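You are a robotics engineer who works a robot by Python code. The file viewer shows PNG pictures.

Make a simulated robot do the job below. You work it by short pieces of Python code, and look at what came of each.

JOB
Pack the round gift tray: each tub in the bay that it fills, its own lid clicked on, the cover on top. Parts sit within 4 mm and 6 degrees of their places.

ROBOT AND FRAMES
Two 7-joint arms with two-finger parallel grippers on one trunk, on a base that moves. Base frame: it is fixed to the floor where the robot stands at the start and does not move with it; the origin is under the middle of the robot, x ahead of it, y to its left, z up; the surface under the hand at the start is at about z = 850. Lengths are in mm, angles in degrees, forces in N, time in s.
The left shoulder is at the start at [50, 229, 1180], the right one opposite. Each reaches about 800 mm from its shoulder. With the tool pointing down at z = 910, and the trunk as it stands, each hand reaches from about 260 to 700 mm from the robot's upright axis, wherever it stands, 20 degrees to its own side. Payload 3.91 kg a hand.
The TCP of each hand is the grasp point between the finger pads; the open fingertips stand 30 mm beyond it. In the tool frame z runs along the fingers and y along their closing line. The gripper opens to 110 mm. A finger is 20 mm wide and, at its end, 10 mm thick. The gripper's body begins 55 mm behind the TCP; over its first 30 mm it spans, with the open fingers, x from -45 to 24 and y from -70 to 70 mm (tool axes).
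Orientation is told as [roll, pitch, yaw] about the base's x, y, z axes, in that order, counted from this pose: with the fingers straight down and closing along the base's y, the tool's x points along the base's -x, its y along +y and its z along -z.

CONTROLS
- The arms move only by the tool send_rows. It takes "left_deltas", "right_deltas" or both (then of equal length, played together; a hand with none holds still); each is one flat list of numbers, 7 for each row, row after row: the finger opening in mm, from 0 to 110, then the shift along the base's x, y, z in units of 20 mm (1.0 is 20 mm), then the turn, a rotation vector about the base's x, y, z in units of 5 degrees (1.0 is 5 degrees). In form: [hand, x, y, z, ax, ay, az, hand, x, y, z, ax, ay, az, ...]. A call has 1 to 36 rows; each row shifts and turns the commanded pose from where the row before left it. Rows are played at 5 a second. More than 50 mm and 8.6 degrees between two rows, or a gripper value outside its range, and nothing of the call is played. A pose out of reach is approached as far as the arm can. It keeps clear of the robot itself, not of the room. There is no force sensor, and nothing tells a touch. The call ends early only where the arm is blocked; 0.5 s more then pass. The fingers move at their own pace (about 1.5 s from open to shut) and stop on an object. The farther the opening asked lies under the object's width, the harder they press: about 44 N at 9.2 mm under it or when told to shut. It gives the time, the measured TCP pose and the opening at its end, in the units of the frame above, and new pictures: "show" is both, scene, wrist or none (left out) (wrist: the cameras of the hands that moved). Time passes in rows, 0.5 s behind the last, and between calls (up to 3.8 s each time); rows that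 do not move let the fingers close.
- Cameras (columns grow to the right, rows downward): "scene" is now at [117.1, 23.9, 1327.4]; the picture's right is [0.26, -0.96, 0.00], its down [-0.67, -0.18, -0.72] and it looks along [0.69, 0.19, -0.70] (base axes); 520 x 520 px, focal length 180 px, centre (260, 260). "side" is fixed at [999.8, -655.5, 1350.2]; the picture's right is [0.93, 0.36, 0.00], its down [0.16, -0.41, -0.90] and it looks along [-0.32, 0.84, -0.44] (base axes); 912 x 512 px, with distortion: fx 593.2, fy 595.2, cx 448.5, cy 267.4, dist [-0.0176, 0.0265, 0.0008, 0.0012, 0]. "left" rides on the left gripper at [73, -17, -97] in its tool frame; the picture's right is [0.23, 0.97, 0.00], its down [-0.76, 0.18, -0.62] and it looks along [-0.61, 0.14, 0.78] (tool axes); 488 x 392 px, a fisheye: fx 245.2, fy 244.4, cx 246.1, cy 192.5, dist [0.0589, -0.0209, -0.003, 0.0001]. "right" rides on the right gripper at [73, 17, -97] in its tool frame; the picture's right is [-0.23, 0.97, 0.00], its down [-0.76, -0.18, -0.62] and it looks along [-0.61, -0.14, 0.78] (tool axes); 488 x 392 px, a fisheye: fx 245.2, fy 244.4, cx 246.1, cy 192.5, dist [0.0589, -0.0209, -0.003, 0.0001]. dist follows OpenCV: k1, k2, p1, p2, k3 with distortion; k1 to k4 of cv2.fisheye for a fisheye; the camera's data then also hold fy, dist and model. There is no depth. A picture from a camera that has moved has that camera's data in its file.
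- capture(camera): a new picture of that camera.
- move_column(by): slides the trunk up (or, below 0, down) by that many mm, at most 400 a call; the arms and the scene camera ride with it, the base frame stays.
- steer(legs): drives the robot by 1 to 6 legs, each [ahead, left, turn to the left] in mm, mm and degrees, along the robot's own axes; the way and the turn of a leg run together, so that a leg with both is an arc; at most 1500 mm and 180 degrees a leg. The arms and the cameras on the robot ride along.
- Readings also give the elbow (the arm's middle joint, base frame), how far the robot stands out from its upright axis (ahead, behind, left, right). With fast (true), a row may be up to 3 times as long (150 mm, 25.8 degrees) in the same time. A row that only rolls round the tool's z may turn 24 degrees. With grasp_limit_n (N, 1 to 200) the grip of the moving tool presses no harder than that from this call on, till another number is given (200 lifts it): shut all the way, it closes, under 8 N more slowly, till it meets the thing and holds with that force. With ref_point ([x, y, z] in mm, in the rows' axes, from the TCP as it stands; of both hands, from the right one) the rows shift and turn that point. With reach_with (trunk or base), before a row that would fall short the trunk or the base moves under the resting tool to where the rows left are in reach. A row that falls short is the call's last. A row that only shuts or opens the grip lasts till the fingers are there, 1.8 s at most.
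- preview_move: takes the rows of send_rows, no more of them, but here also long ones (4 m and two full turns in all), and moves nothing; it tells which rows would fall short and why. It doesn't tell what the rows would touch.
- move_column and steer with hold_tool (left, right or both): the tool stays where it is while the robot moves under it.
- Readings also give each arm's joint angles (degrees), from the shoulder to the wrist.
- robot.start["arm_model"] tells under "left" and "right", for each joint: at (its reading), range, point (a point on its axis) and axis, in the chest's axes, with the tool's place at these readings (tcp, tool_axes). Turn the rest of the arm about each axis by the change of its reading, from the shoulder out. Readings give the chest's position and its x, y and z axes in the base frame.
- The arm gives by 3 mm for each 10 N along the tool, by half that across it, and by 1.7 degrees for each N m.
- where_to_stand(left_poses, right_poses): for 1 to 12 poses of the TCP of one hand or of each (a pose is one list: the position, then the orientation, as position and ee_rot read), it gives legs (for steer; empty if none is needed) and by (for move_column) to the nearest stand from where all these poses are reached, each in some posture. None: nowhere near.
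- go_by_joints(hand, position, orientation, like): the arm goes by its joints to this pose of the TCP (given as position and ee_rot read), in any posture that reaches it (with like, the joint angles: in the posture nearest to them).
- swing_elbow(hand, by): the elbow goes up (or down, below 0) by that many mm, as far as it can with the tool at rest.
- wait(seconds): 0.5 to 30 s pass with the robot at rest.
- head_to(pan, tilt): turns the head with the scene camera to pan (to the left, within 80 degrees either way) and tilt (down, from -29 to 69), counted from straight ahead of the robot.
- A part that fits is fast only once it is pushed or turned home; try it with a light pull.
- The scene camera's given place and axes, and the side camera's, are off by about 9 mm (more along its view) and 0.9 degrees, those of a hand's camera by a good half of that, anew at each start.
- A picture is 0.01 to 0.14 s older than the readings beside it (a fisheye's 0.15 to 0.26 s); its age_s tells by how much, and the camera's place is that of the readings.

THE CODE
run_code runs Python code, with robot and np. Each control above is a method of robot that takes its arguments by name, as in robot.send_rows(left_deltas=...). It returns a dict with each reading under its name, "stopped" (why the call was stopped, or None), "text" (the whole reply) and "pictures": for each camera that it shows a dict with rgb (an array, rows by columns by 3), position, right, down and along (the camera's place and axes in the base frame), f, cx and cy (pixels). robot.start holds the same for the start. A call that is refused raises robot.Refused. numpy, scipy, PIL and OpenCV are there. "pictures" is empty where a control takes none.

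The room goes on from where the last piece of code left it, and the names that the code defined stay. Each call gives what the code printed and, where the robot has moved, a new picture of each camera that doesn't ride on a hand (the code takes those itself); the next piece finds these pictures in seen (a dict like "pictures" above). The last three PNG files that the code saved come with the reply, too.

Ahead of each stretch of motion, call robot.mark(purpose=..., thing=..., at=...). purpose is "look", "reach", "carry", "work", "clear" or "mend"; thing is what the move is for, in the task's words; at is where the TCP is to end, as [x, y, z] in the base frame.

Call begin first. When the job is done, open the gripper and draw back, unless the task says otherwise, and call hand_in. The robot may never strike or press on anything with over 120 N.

Request:
begin()

```text
The code runs in /workdir/runs/start0.
clock: 0.0
left_position: [316.6, 269.5, 1151.0]
left_ee_rot: [0.0, 0.0, 0.0]
left_width: 110.0
left_joint angles: [-16.0, 120.9, 39.7, 125.3, -54.1, 88.3, -130.2]
left_elbow: [113.5, 490.8, 1337.8]
right_position: [414.4, -45.1, 1199.6]
right_ee_rot: [0.0, -0.1, -0.1]
right_width: 109.9
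right_joint angles: [115.5, 20.3, -84.2, 90.3, -65.4, 103.8, -105.8]
right_elbow: [314.5, -316.7, 1309.9]
trunk travel left (down, up): [-400.0, 103.0]
robot x, y, heading: [0.9, 1.1, -0.1]
stands out: [459.0, 295.0, 561.0, 378.0]
chest position: [-1.2, 1.2, 1180.0]
chest axes: [[1.0, 0.0, 0.0], [0.0, 1.0, 0.0], [0.0, 0.0, 1.0]]
head pan, tilt: [15.2, 44.4]
at 0 s; pictures: scene, side
```

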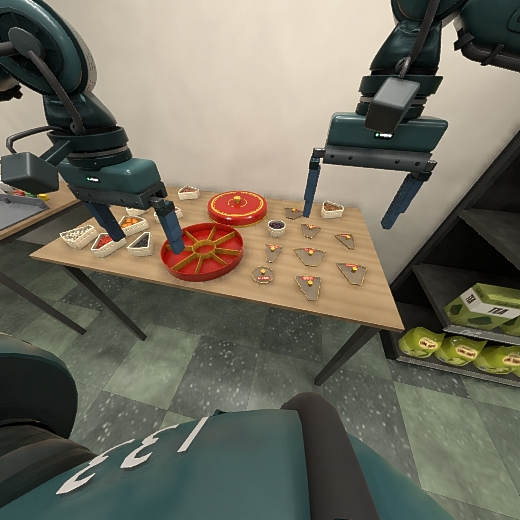

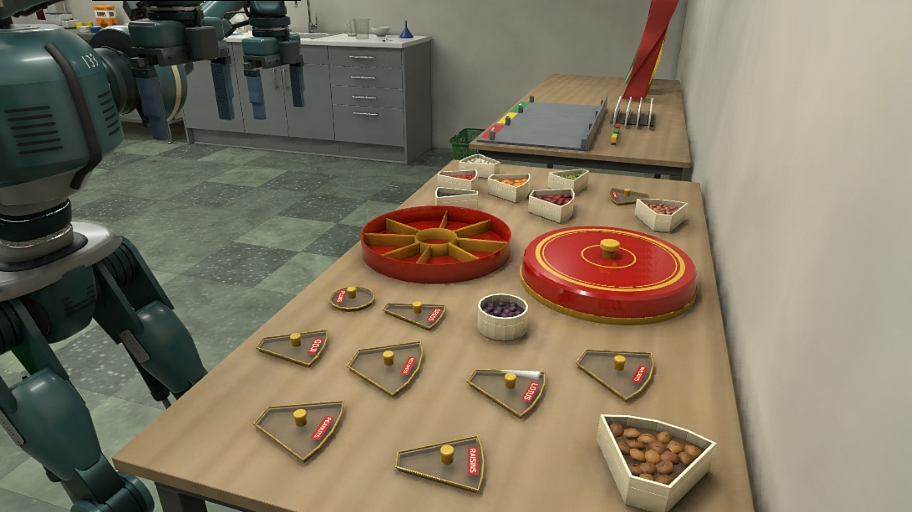

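```python
import numpy as np, cv2, json, os
from PIL import Image
print(os.getcwd())
print(robot.start.keys())
for k,v in robot.start.items():
    if k not in ('pictures','text'): print(k, v)
for c,p in robot.start['pictures'].items():
    print(c, {k:(v if k!='rgb' else v.shape) for k,v in p.items()})
def save(img,name,box=None,s=1):
    im=Image.fromarray(img)
    if box: im=im.crop(box)
    if s!=1: im=im.resize((int(im.width*s),int(im.height*s)),Image.LANCZOS)
    im.save(name)
P=robot.start['pictures']
save(P['scene']['rgb'],'a.png',(20,160,420,340),4)
save(P['side']['rgb'],'b.png',(340,130,740,340),4)
save(P['side']['rgb'],'c.png',(230,270,740,512),3)
```

```text
/workdir/runs/start0
dict_keys(['stopped', 'text', 'clock', 'left_position', 'left_ee_rot', 'left_width', 'left_joint angles', 'left_elbow', 'right_position', 'right_ee_rot', 'right_width', 'right_joint angles', 'right_elbow', 'trunk travel left (down, up)', 'robot x, y, heading', 'stands out', 'chest position', 'chest axes', 'head pan, tilt', 'pictures', 'arm_model'])
stopped None
clock 0.0
left_position [316.6, 269.5, 1151.0]
left_ee_rot [0.0, 0.0, 0.0]
left_width 110.0
left_joint angles [-16.0, 120.9, 39.7, 125.3, -54.1, 88.3, -130.2]
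left_elbow [113.5, 490.8, 1337.8]
right_position [414.4, -45.1, 1199.6]
right_ee_rot [0.0, -0.1, -0.1]
right_width 109.9
right_joint angles [115.5, 20.3, -84.2, 90.3, -65.4, 103.8, -105.8]
right_elbow [314.5, -316.7, 1309.9]
trunk travel left (down, up) [-400.0, 103.0]
robot x, y, heading [0.9, 1.1, -0.1]
stands out [459.0, 295.0, 561.0, 378.0]
chest position [-1.2, 1.2, 1180.0]
chest axes [[1.0, 0.0, 0.0], [0.0, 1.0, 0.0], [0.0, 0.0, 1.0]]
head pan, tilt [15.2, 44.4]
arm_model {'left': {'at': [-16.02, 120.93, 39.71, 125.3, -54.14, 88.32, -130.16], 'range': [[-66.0, 170.0], [-23.0, 147.0], [-147.0, 147.0], [2.0, 144.0], [-164.0, 164.0], [-115.0, 115.0], [-172.0, 172.0]], 'point': [[50.0, 164.6, 0.0], [50.0, 229.0, 0.0], [63.2, 308.8, 45.9], [111.8, 488.3, 159.4], [186.3, 425.2, 168.4], [317.9, 269.4, 162.5], [317.9, 269.4, 107.5]], 'axis': [[0.0, -1.0, 0.0], [0.9611, 0.0, -0.276], [-0.1419, -0.8578, -0.494], [0.432, 0.3954, -0.8106], [-0.6449, 0.7637, 0.0289], [0.764, 0.6452, -0.0008], [0.0003, 0.0008, 1.0]], 'slides': [False, False, False, False, False, False, False], 'tcp': [317.8, 269.3, -27.5], 'tool_axes': [[-1.0, -0.0004, 0.0003], [-0.0004, 1.0, -0.0008], [-0.0003, -0.0008, -1.0]]}, 'right': {'at': [115.47, 20.31, -84.19, 90.27, -65.41, 103.76, -105.79], 'range': [[-66.0, 170.0], [-23.0, 147.0], [-147.0, 147.0], [2.0, 144.0], [-164.0, 164.0], [-115.0, 115.0], [-172.0, 172.0]], 'point': [[50.0, -164.6, 0.0], [50.0, -229.0, 0.0], [128.7, -261.3, 37.5], [317.8, -317.9, 129.8], [360.2, -235.1, 160.7], [414.1, -44.4, 209.3], [414.1, -44.4, 154.3]], 'axis': [[0.0, -1.0, 0.0], [0.43, 0.0, -0.9028], [0.8467, -0.3471, 0.4033], [-0.4595, -0.0949, 0.8831], [0.2643, 0.9346, 0.2379], [-0.9623, 0.2722, -0.0002], [0.0002, 0.0001, -1.0]], 'slides': [False, False, False, False, False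, False, False], 'tcp': [414.1, -44.4, 19.3], 'tool_axes': [[-1.0, 0.0001, -0.0002], [0.0001, 1.0, 0.0001], [0.0002, 0.0001, -1.0]]}}
scene {'position': array([ 117.1,   23.9, 1327.4]), 'right': array([ 0.2621, -0.965 ,  0.    ]), 'down': array([-0.6746, -0.1832, -0.7151]), 'along': array([ 0.6901,  0.1874, -0.6991]), 'f': 180.1, 'cx': 260.0, 'cy': 260.0, 'age_s': 0.025, 'rgb': (520, 520, 3)}
right {'position': array([ 341.1,  -27.1, 1296.7]), 'right': array([0.2274, 0.9738, 0.    ]), 'down': array([ 0.7616, -0.1779,  0.6233]), 'along': array([ 0.607 , -0.1417, -0.782 ]), 'f': 245.2, 'cx': 246.1, 'cy': 192.5, 'fy': 244.4, 'dist': array([ 0.0589, -0.0209, -0.003 ,  0.0001]), 'model': 'fisheye', 'age_s': 0.248, 'rgb': (392, 488, 3)}
left {'position': array([ 243.8,  252.3, 1249.5]), 'right': array([-0.2275,  0.9738, -0.0018]), 'down': array([0.7616, 0.1791, 0.6229]), 'along': array([ 0.6069,  0.1403, -0.7823]), 'f': 245.2, 'cx': 246.1, 'cy': 192.5, 'fy': 244.4, 'dist': array([ 0.0589, -0.0209, -0.003 ,  0.0001]), 'model': 'fisheye', 'age_s': 0.22, 'rgb': (392, 488, 3)}
side {'position': array([ 999.8, -655.5, 1350.2]), 'right': array([0.9348, 0.3553, 0.    ]), 'down': array([ 0.1568, -0.4126, -0.8973]), 'along': array([-0.3188,  0.8388, -0.4414]), 'f': 593.2, 'cx': 448.5, 'cy': 267.4, 'fy': 595.2, 'dist': array([-0.0176,  0.0265,  0.0008,  0.0012,  0.    ]), 'model': 'radial', 'age_s': 0.04, 'rgb': (512, 912, 3)}
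at 0 s; pictures: a.png, b.png, c.png
```

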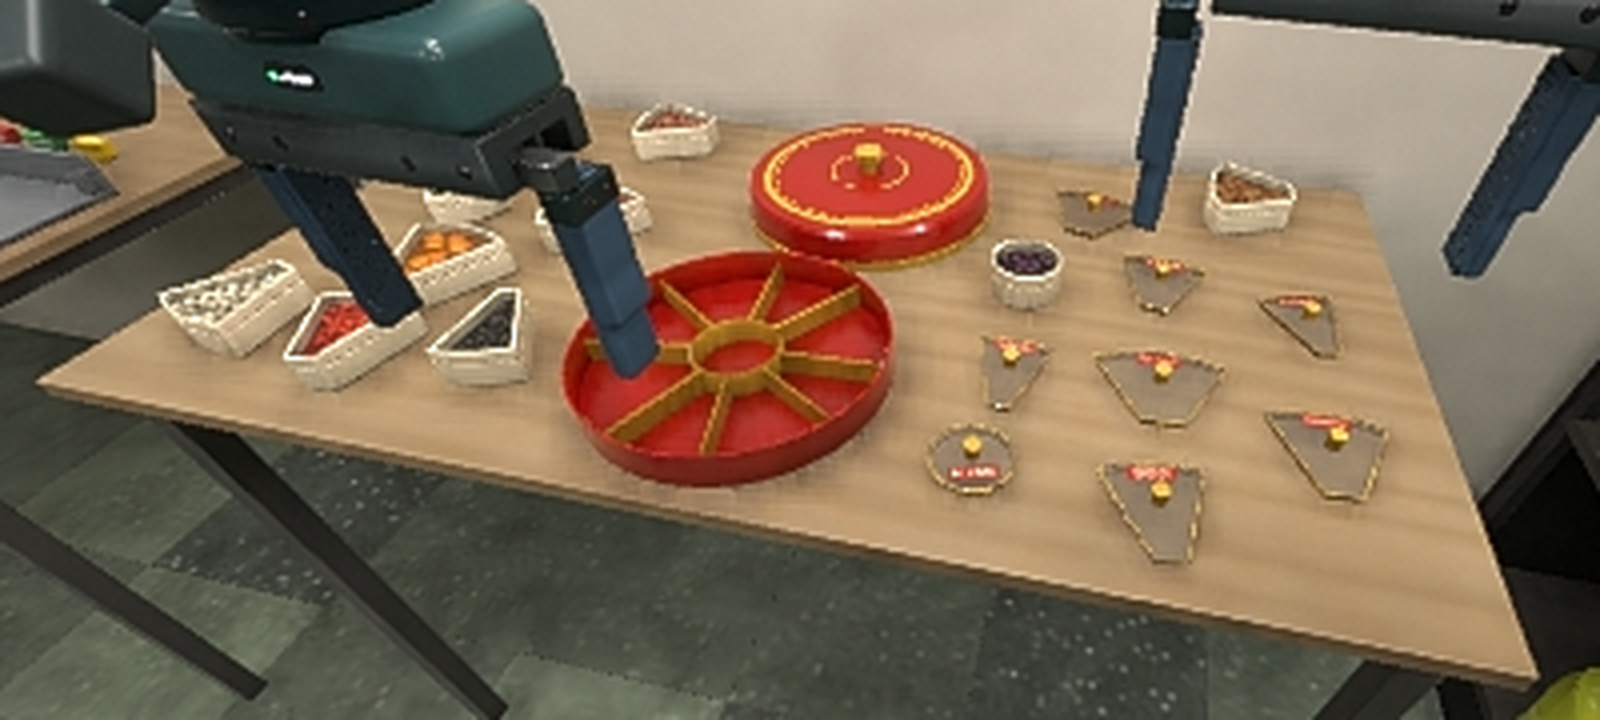

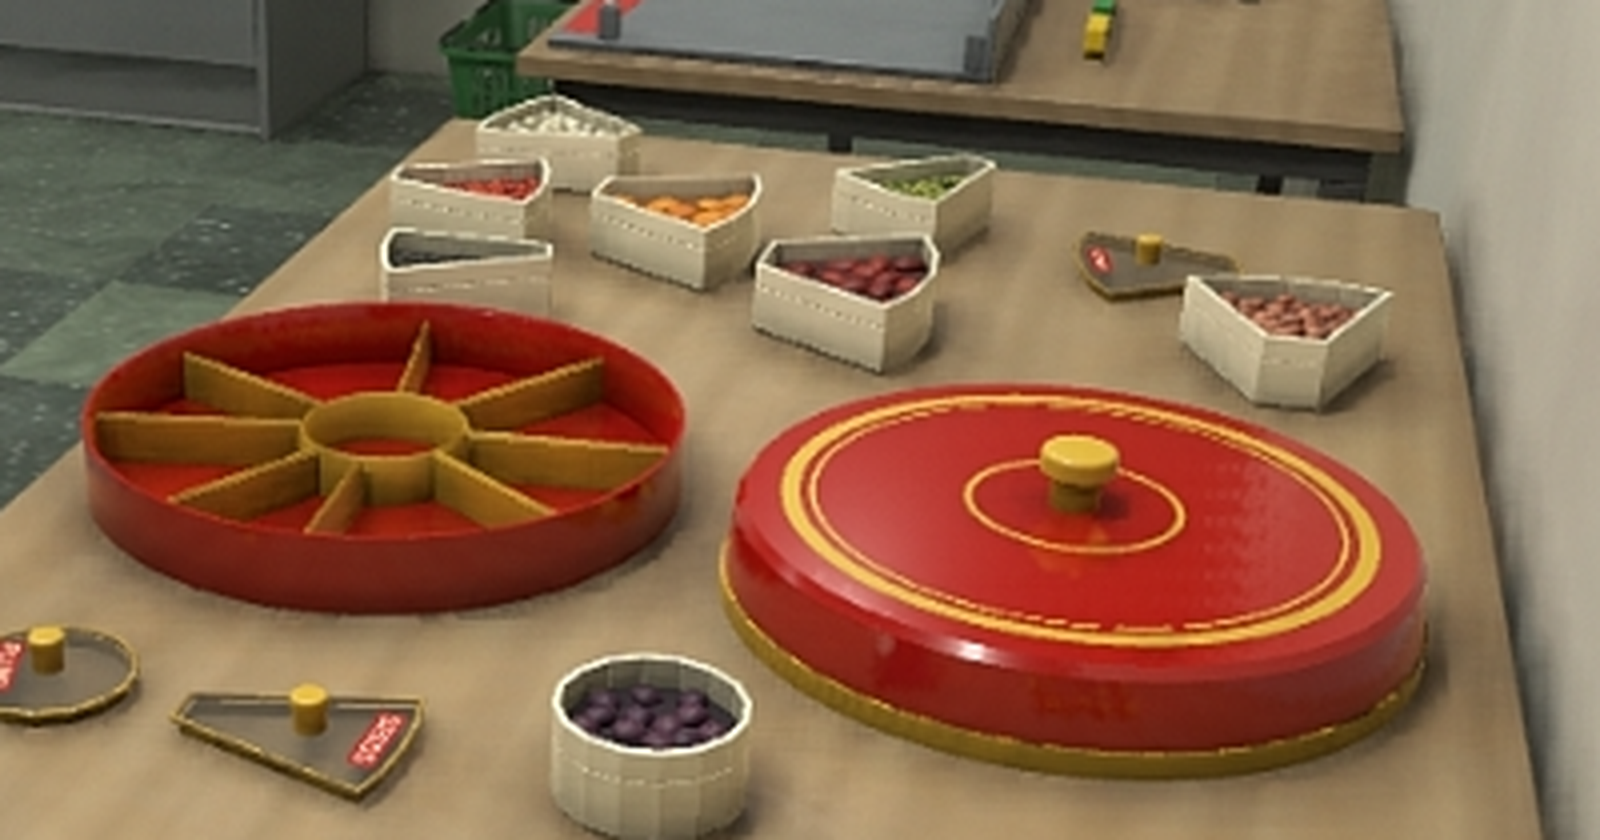

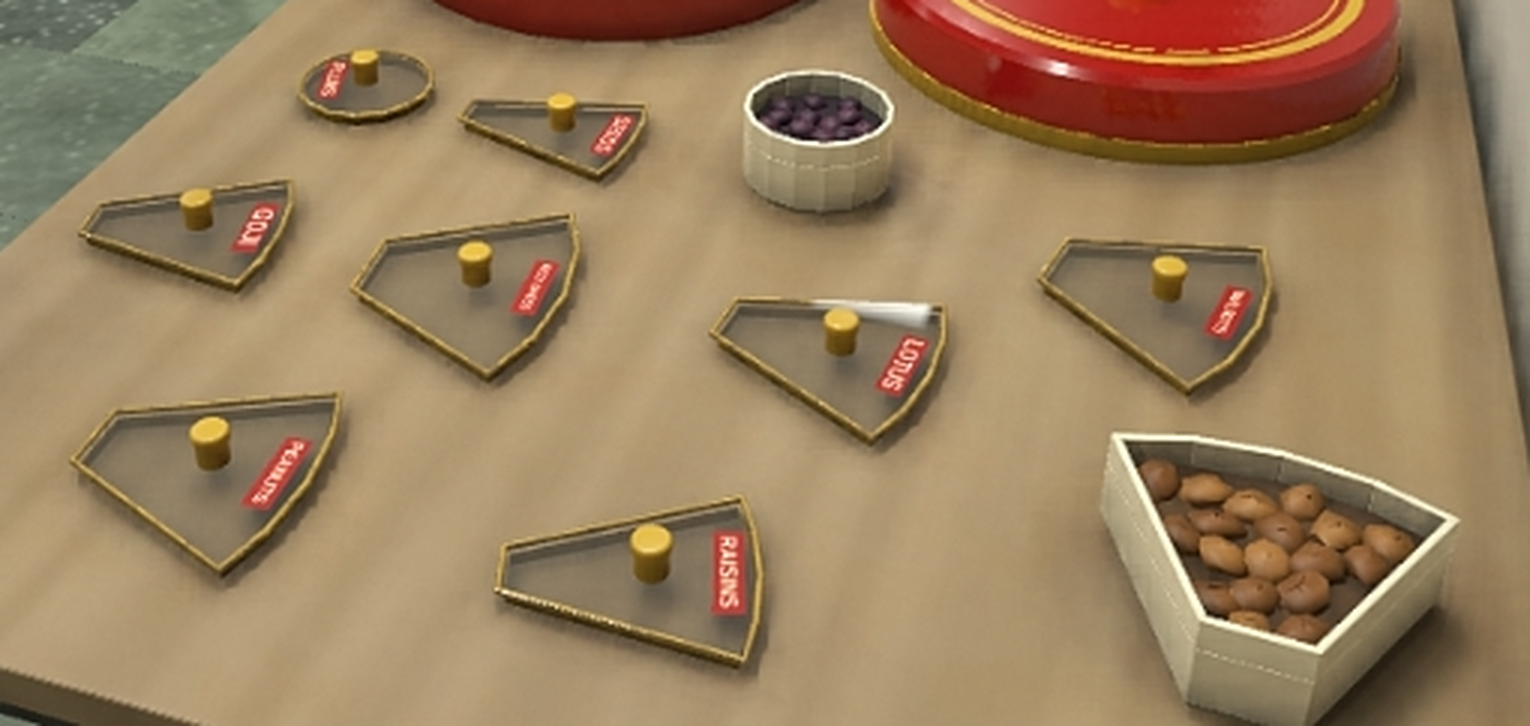

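```python
import time
save(P['left']['rgb'],'a.png',None,3)
save(P['right']['rgb'],'b.png',None,3)
print(robot.start['text'])
print([m for m in dir(robot) if not m.startswith('_')])
```

```text
clock: 0.0
left_position: [316.6, 269.5, 1151.0]
left_ee_rot: [0.0, 0.0, 0.0]
left_width: 110.0
left_joint angles: [-16.0, 120.9, 39.7, 125.3, -54.1, 88.3, -130.2]
left_elbow: [113.5, 490.8, 1337.8]
right_position: [414.4, -45.1, 1199.6]
right_ee_rot: [0.0, -0.1, -0.1]
right_width: 109.9
right_joint angles: [115.5, 20.3, -84.2, 90.3, -65.4, 103.8, -105.8]
right_elbow: [314.5, -316.7, 1309.9]
trunk travel left (down, up): [-400.0, 103.0]
robot x, y, heading: [0.9, 1.1, -0.1]
stands out: [459.0, 295.0, 561.0, 378.0]
chest position: [-1.2, 1.2, 1180.0]
chest axes: [[1.0, 0.0, 0.0], [0.0, 1.0, 0.0], [0.0, 0.0, 1.0]]
head pan, tilt: [15.2, 44.4]
['Refused', 'start']
at 0 s; pictures: a.png, b.png
```

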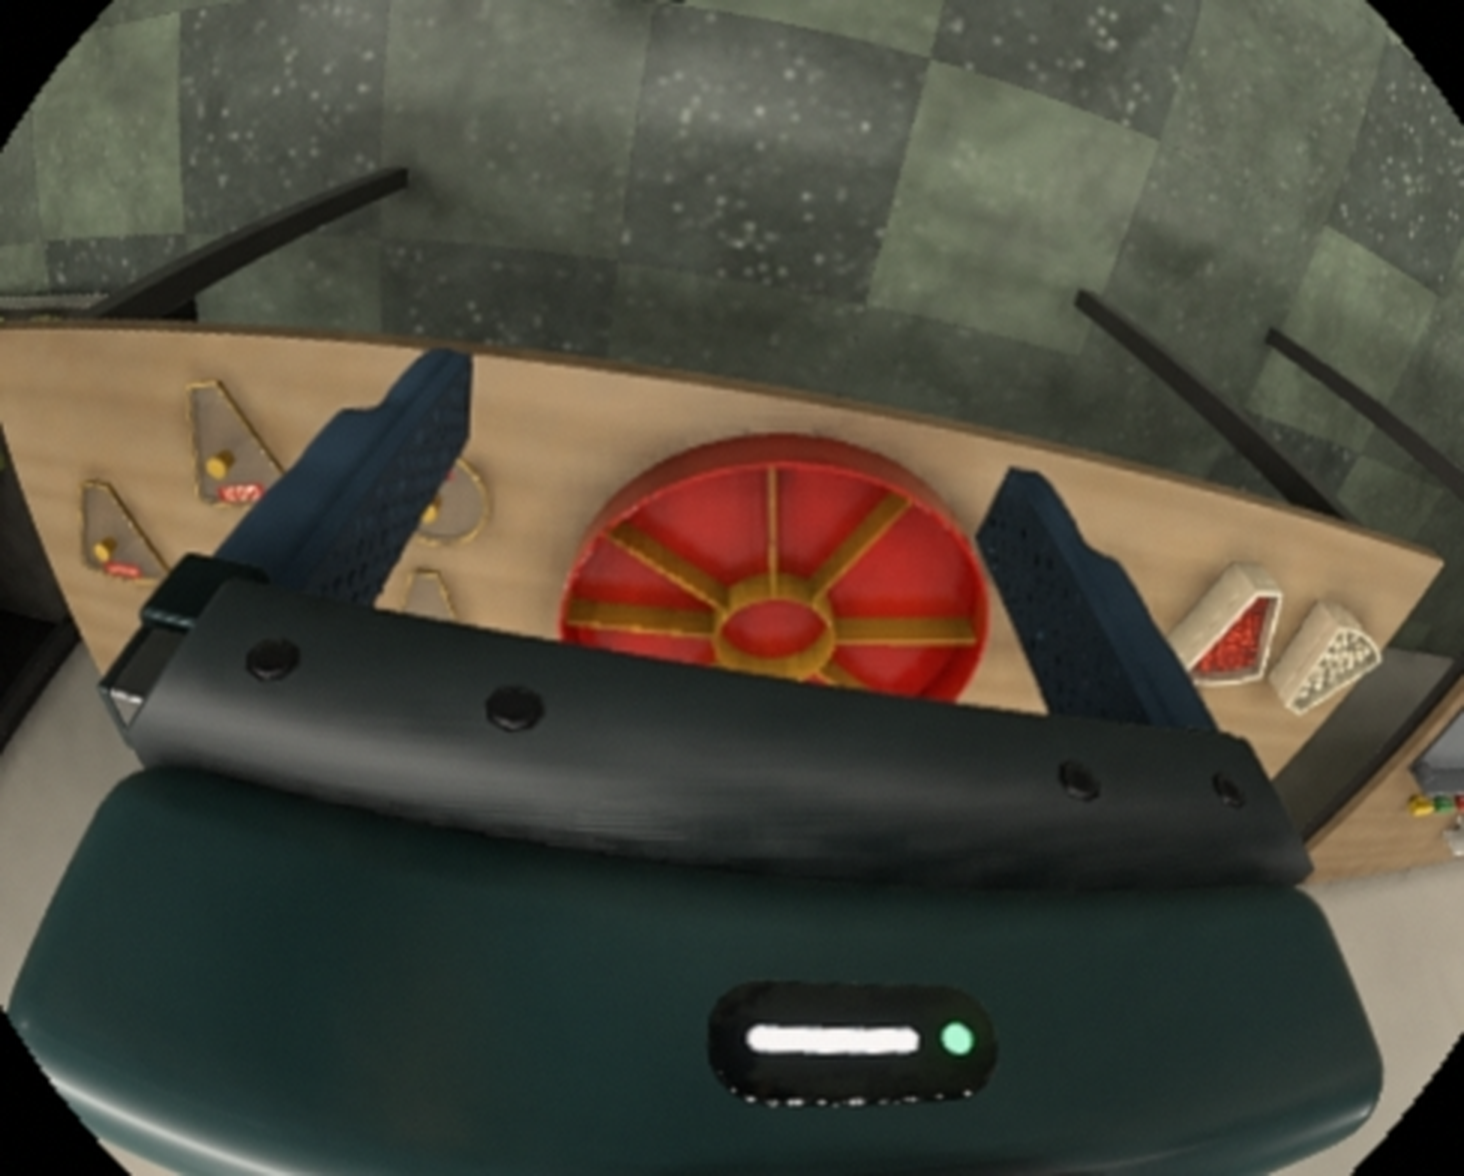

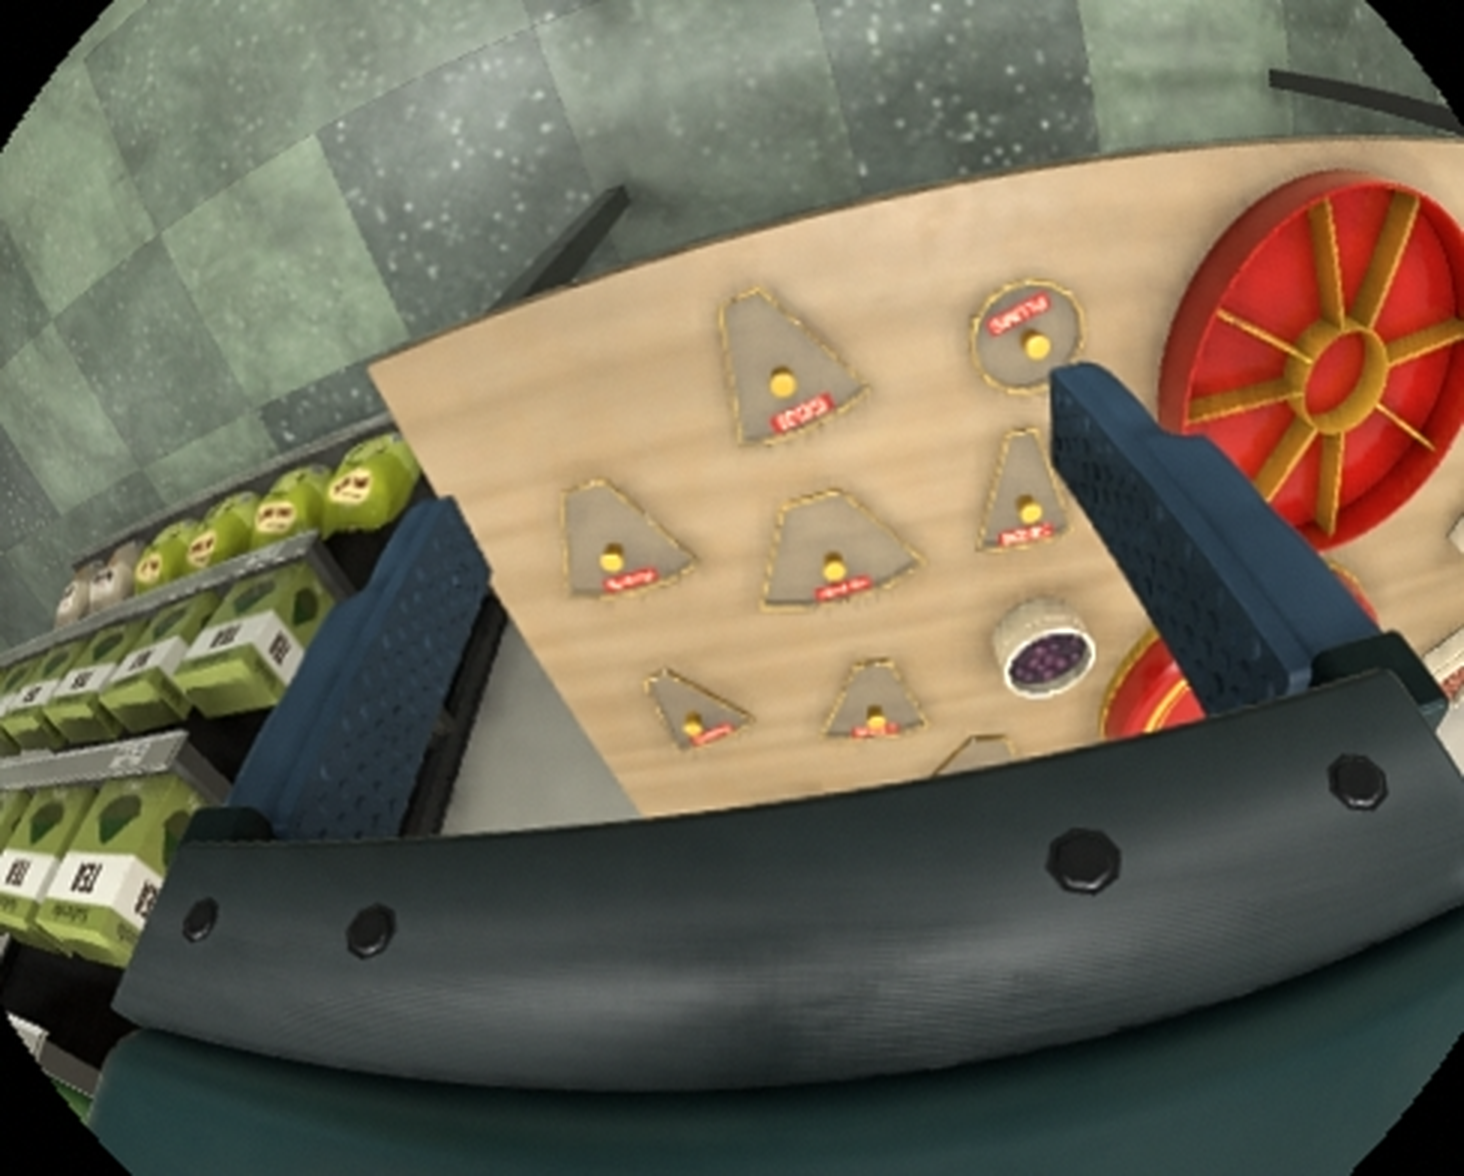

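```python
lib = r'''
import numpy as np, cv2
from PIL import Image, ImageDraw
from scipy.spatial.transform import Rotation as Rot
def save(img,name,box=None,s=1):
    im=Image.fromarray(np.ascontiguousarray(img))
    if box: im=im.crop(box)
    if s!=1: im=im.resize((int(im.width*s),int(im.height*s)),Image.BICUBIC)
    im.save(name)
def camR(c):
    R=np.array([c['right'],c['down'],c['along']],float)
    u,s,vt=np.linalg.svd(R); return u@vt
def proj(c,X):
    X=np.asarray(X,float); sh=X.shape[:-1]; X=X.reshape(-1,3)
    Y=(X-np.array(c['position']))@camR(c).T
    fx=c['f']; fy=c.get('fy',fx); m=c.get('model')
    if m=='fisheye':
        r=np.hypot(Y[:,0],Y[:,1]); th=np.arctan2(r,Y[:,2]); k=c['dist']
        td=th*(1+k[0]*th**2+k[1]*th**4+k[2]*th**6+k[3]*th**8)
        td=np.where(th>1.5,10,td)
        s=td/np.maximum(r,1e-9); x=Y[:,0]*s; y=Y[:,1]*s
    else:
        z=np.maximum(Y[:,2],1e-3); x=Y[:,0]/z; y=Y[:,1]/z
        if m=='radial':
            k1,k2,p1,p2,k3=c['dist']; r2=x*x+y*y; g=1+k1*r2+k2*r2**2+k3*r2**3
            x,y=x*g+2*p1*x*y+p2*(r2+2*x*x), y*g+p1*(r2+2*y*y)+2*p2*x*y
    return np.stack([fx*x+c['cx'],fy*y+c['cy']],-1).reshape(sh+(2,))
def ray(c,px):
    px=np.asarray(px,float); sh=px.shape[:-1]; px=px.reshape(-1,2)
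    fx=c['f']; fy=c.get('fy',fx); m=c.get('model')
    x=(px[:,0]-c['cx'])/fx; y=(px[:,1]-c['cy'])/fy
    if m=='fisheye':
        td=np.hypot(x,y); th=td.copy(); k=c['dist']
        for _ in range(20):
            f=th*(1+k[0]*th**2+k[1]*th**4+k[2]*th**6+k[3]*th**8)-td
            th-=f/(1+3*k[0]*th**2+5*k[1]*th**4+7*k[2]*th**6+9*k[3]*th**8)
        s=np.sin(th)/np.maximum(td,1e-9); d=np.stack([x*s,y*s,np.cos(th)],-1)
    else:
        if m=='radial':
            k1,k2,p1,p2,k3=c['dist']; x0,y0=x.copy(),y.copy()
            for _ in range(20):
                r2=x*x+y*y; g=1+k1*r2+k2*r2**2+k3*r2**3
                x,y=(x0-2*p1*x*y-p2*(r2+2*x*x))/g,(y0-p1*(r2+2*y*y)-2*p2*x*y)/g
        d=np.stack([x,y,np.ones_like(x)],-1); d/=np.linalg.norm(d,axis=1)[:,None]
    return (d@camR(c)).reshape(sh+(3,))
def hit(c,px,z):
    d=ray(c,px); p=np.array(c['position']); t=(z-p[2])/d[...,2]
    return p+d*t[...,None]
def tri(obs):
    A=np.zeros((3,3)); b=np.zeros(3)
    for c,px in obs:
        d=ray(c,px); M=np.eye(3)-np.outer(d,d); A+=M; b+=M@np.array(c['position'])
    X=np.linalg.solve(A,b)
    return X,[float(np.linalg.norm(proj(c,X)-np.array(px))) for c,px in obs]
def ortho(c,z,x0,x1,y0,y1,s=1.0,grid=50):
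    # picture: up = +x, left = +y
    H=int((x1-x0)*s); W=int((y1-y0)*s)
    xs=x1-(np.arange(H)+.5)/s; ys=y1-(np.arange(W)+.5)/s
    X=np.stack(list(np.meshgrid(xs,ys,indexing='ij'))+[np.full((H,W),z)],-1)
    uv=proj(c,X).astype(np.float32)
    im=cv2.remap(c['rgb'],uv[...,0],uv[...,1],cv2.INTER_CUBIC)
    if grid:
        for x in np.arange(np.ceil(x0/grid)*grid,x1,grid):
            r=int((x1-x)*s); cv2.putText(im,str(int(x)),(2,r),0,0.4,(0,255,255),1)
            for y in np.arange(np.ceil(y0/grid)*grid,y1,grid):
                cv2.drawMarker(im,(int((y1-y)*s),r),(0,255,255),cv2.MARKER_CROSS,5,1)
        for y in np.arange(np.ceil(y0/grid)*grid,y1,grid):
            cv2.putText(im,str(int(y)),(int((y1-y)*s),12),0,0.4,(0,255,255),1)
    return im
'''
open('lib.py','w').write(lib); exec(lib)
save(ortho(P['side'],850,380,1200,-400,950,1.2),'a.png')
save(ortho(P['scene'],850,380,1200,-400,950,1.2),'b.png')
save(ortho(P['right'],850,380,1200,-400,950,1.2),'c.png')
```

```text
at 0 s; pictures: a.png, b.png, c.png
```

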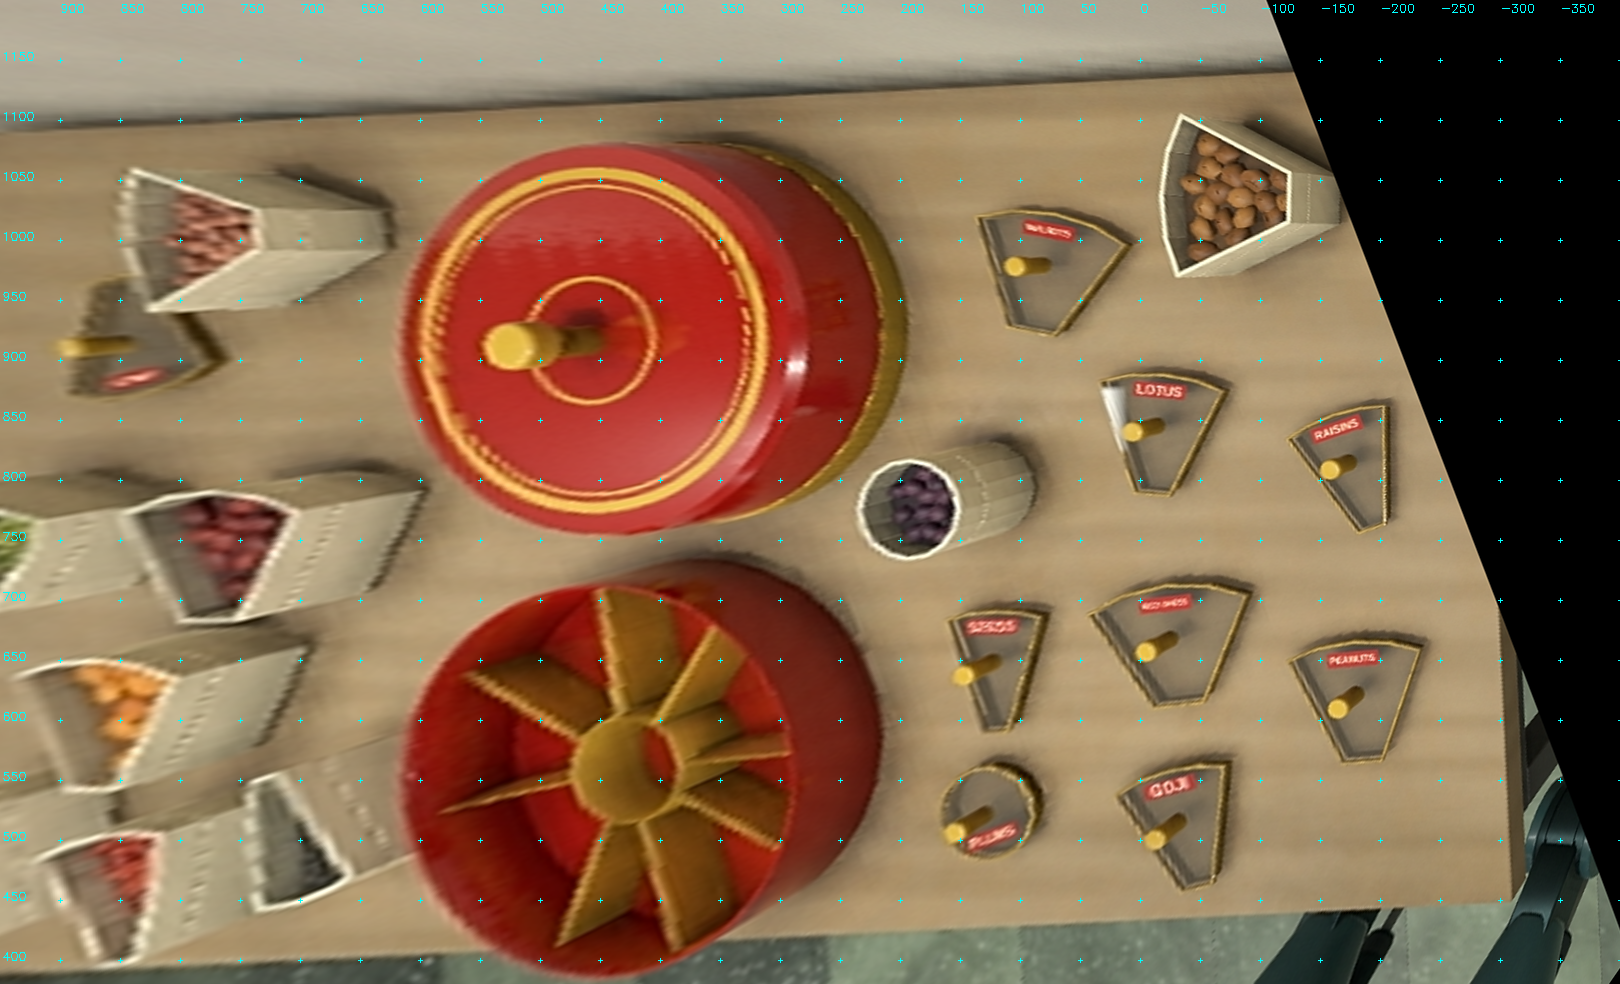

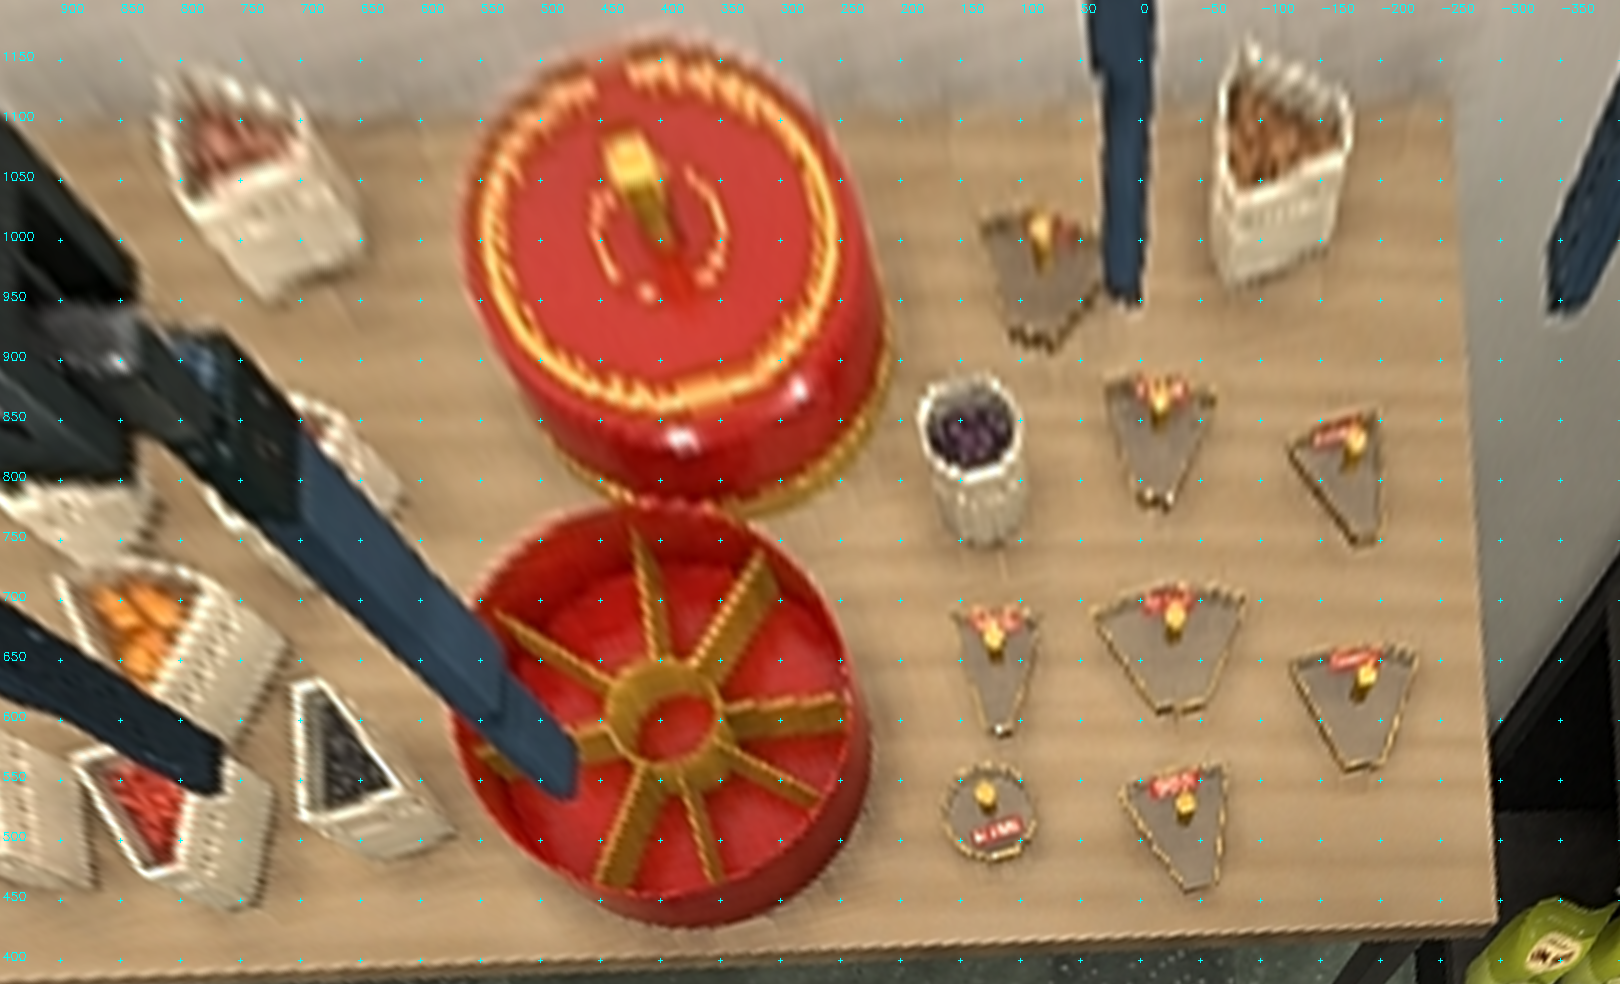

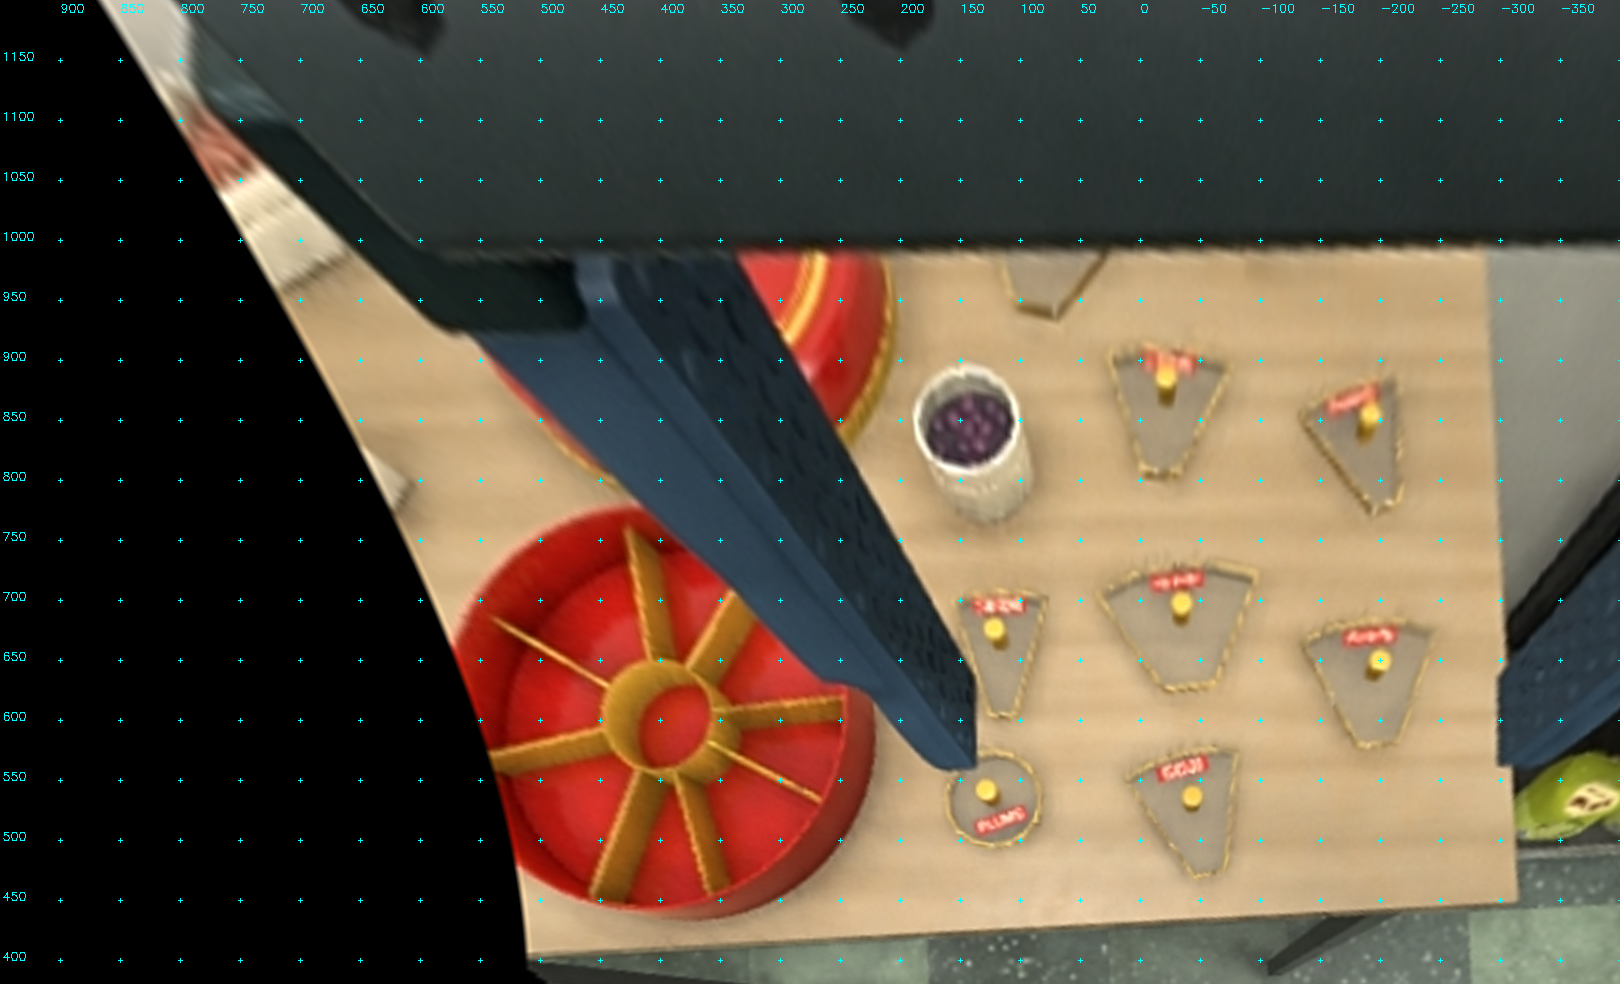

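```python
save(P['side']['rgb'],'a.png',(0,0,330,512),2.5)
for nm,h,p in [('walnut','right',[1030,-100,900]),('walnutL','left',[1030,-100,900]),('peanut','left',[1010,690,900]),('cover','left',[925,355,940]),('wlid','right',[975,70,880]),('tray','right',[580,375,920]),('lotus','left',[500,920,900])]:
    try:
        r=robot.where_to_stand(**{h+'_poses':[p+[0,0,0]]})
        print(nm,{k:v for k,v in r.items() if k not in('pictures',)})
    except Exception as e: print(nm,'ERR',e)
# robot body in the side picture: map on the plane y=0
c=P['side']
xs=np.arange(-400,600,1.0); zs=np.arange(1450,0,-1.0)
X=np.stack([np.tile(xs,(len(zs),1)),np.zeros((len(zs),len(xs))),np.tile(zs[:,None],(1,len(xs)))],-1)
uv=proj(c,X).astype(np.float32); im=cv2.remap(c['rgb'],uv[...,0],uv[...,1],cv2.INTER_CUBIC)
for x in range(-400,600,100):
    cv2.line(im,(x+400,0),(x+400,1450),(0,255,255),1); cv2.putText(im,str(x),(x+402,20),0,0.5,(0,255,255),1)
for z in range(0,1450,100):
    cv2.line(im,(0,1450-z),(1000,1450-z),(0,255,255),1); cv2.putText(im,str(z),(2,1448-z),0,0.5,(0,255,255),1)
save(im,'b.png')
```

```text
walnut {'stopped': None, 'text': 'legs: None\nby: None', 'legs': None, 'by': None}
walnutL {'stopped': None, 'text': 'legs: [[225.0, 0.0, 0.0], [0.0, 0.0, -90.0]]\nby: -100.0', 'legs': [[225.0, 0.0, 0.0], [0.0, 0.0, -90.0]], 'by': -100.0}
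peanut {'stopped': None, 'text': 'legs: [[225.0, 600.0, 0.0], [0.0, 0.0, -60.0]]\nby: -200.0', 'legs': [[225.0, 600.0, 0.0], [0.0, 0.0, -60.0]], 'by': -200.0}
cover {'stopped': None, 'text': 'legs: [[225.0, 225.0, 0.0], [0.0, 0.0, -60.0]]\nby: -200.0', 'legs': [[225.0, 225.0, 0.0], [0.0, 0.0, -60.0]], 'by': -200.0}
wlid {'stopped': None, 'text': 'legs: [[225.0, 0.0, 0.0], [0.0, 0.0, 90.0]]\nby: -100.0', 'legs': [[225.0, 0.0, 0.0], [0.0, 0.0, 90.0]], 'by': -100.0}
tray {'stopped': None, 'text': 'legs: [[225.0, 225.0, 0.0]]\nby: 0.0', 'legs': [[225.0, 225.0, 0.0]], 'by': 0.0}
lotus {'stopped': None, 'text': 'legs: [[225.0, 300.0, 0.0]]\nby: 0.0', 'legs': [[225.0, 300.0, 0.0]], 'by': 0.0}
at 0 s; pictures: scene, side, a.png, b.png
```

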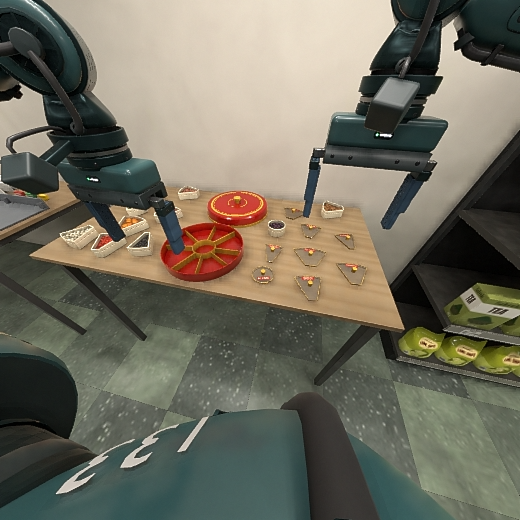

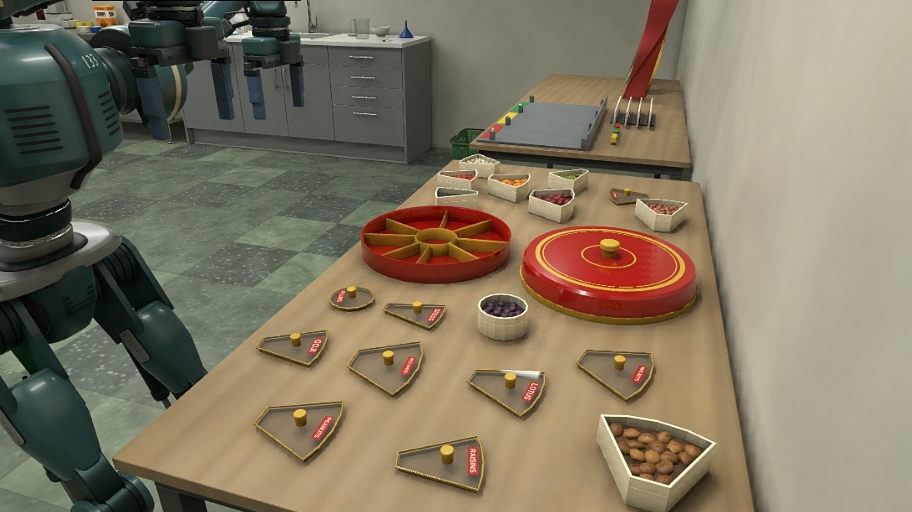

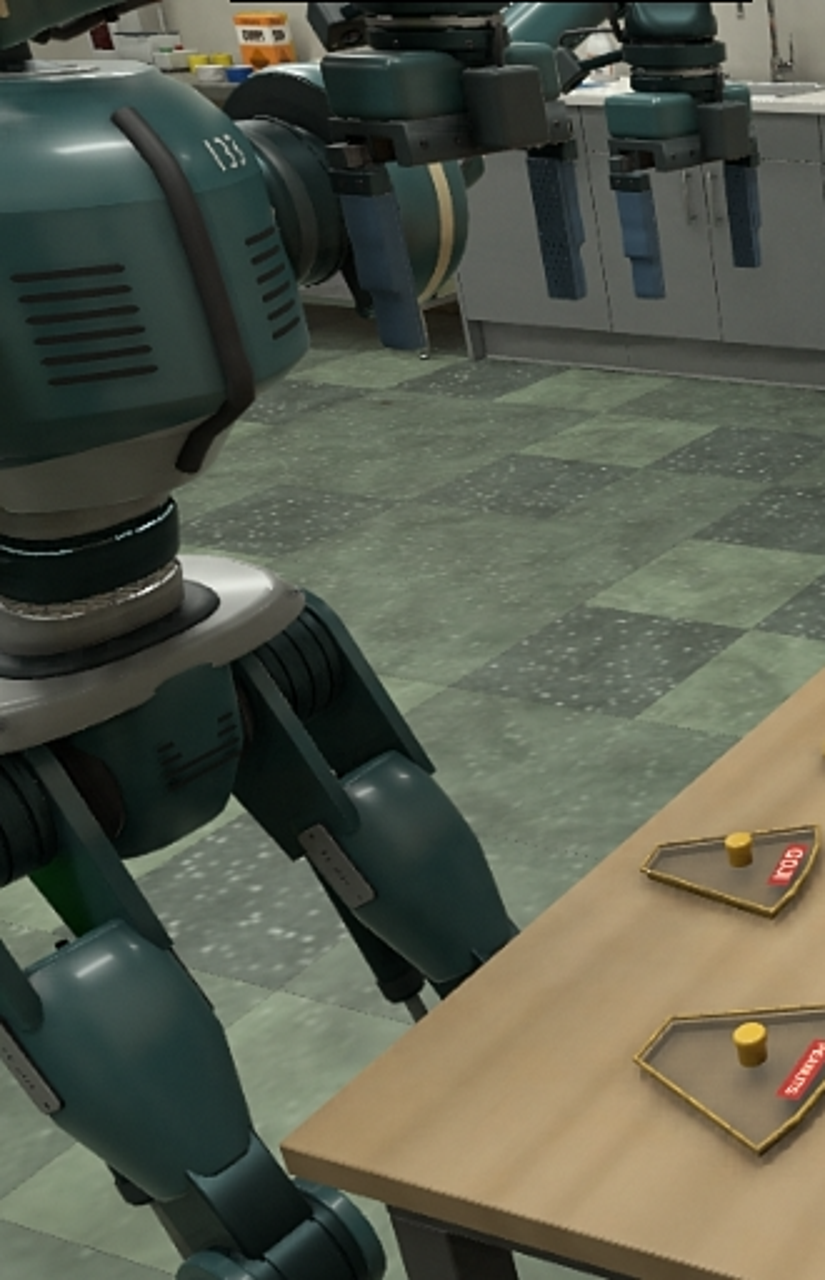

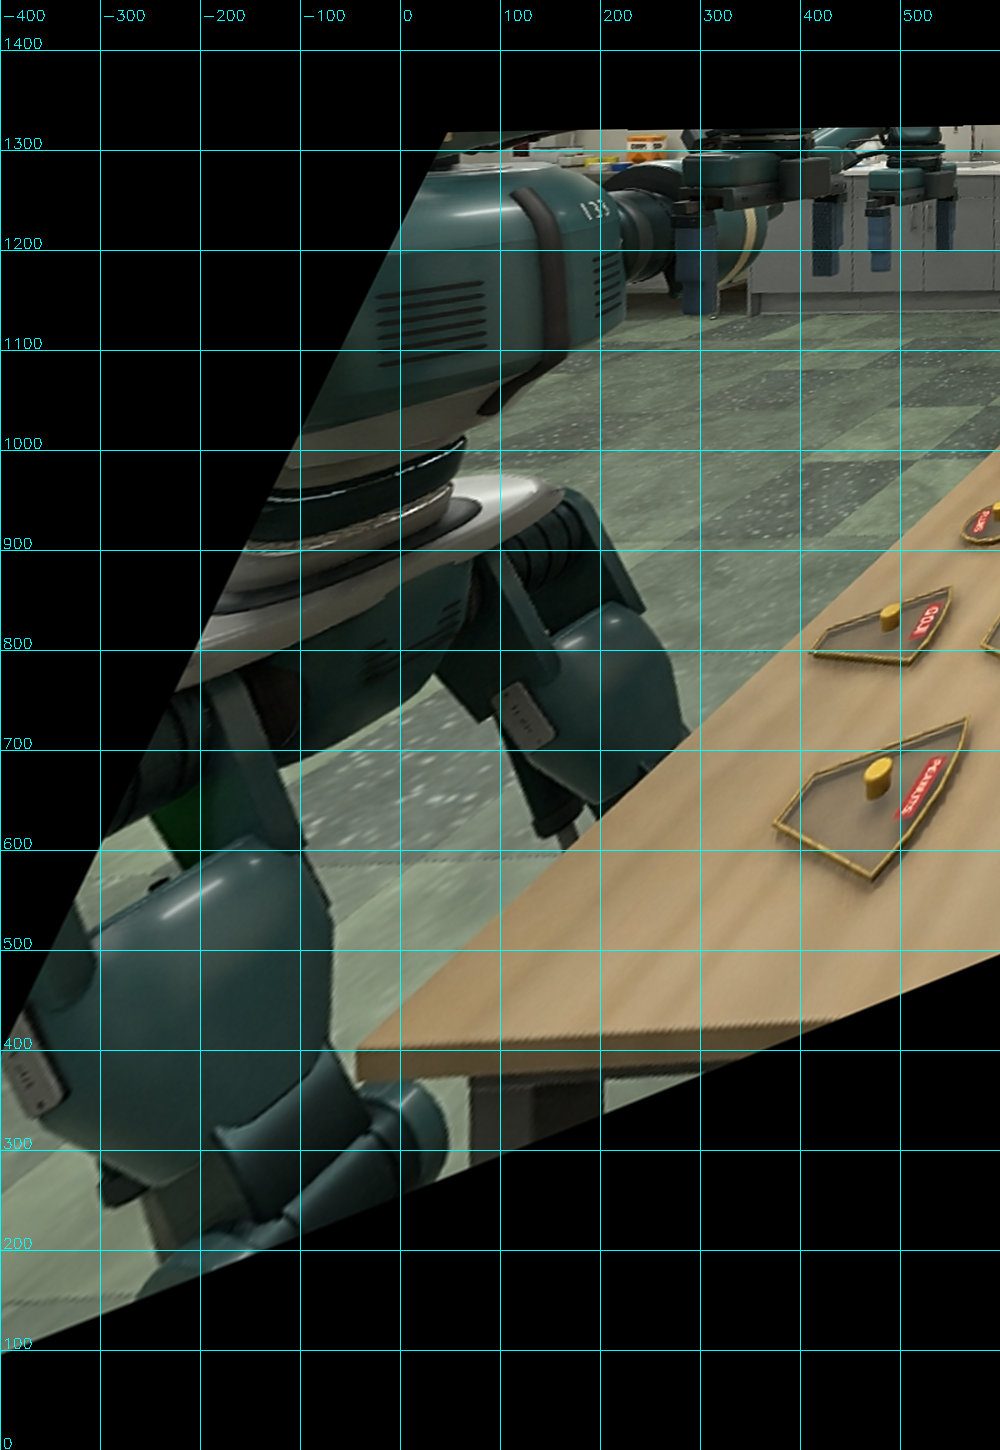

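```python
def zoom(img,box,s,step=10):
    x0,y0,x1,y1=box
    M=np.array([[s,0,(-x0+.5)*s-.5],[0,s,(-y0+.5)*s-.5]],float)
    im=cv2.warpAffine(np.ascontiguousarray(img),M,(int((x1-x0)*s),int((y1-y0)*s)),flags=cv2.INTER_CUBIC)
    if step:
        for x in range(int(np.ceil(x0/step))*step,x1,step):
            u=int((x-x0+.5)*s); cv2.line(im,(u,0),(u,8),(0,255,255),1); cv2.putText(im,str(x),(u-10,20),0,0.4,(0,255,255),1)
        for y in range(int(np.ceil(y0/step))*step,y1,step):
            v=int((y-y0+.5)*s); cv2.line(im,(0,v),(8,v),(0,255,255),1); cv2.putText(im,str(y),(10,v+4),0,0.4,(0,255,255),1)
    return im
# average some pictures to lower the grain
def avgcap(cam,n=6):
    ps=[robot.capture(camera=cam)['pictures'][cam] for _ in range(n)]
    c=dict(ps[-1]); c['rgb']=np.mean([p['rgb'] for p in ps],0).round().astype(np.uint8); return c
S0=avgcap('side'); 
print(np.abs(S0['rgb'].astype(int)-P['side']['rgb']).mean())
save(zoom(S0['rgb'],(350,190,540,345),8),'a.png')
save(zoom(S0['rgb'],(560,330,730,512),7),'b.png')
save(zoom(S0['rgb'],(425,145,700,240),6),'c.png')
```

```text
0.618962159630848
at 0 s; pictures: a.png, b.png, c.png
```

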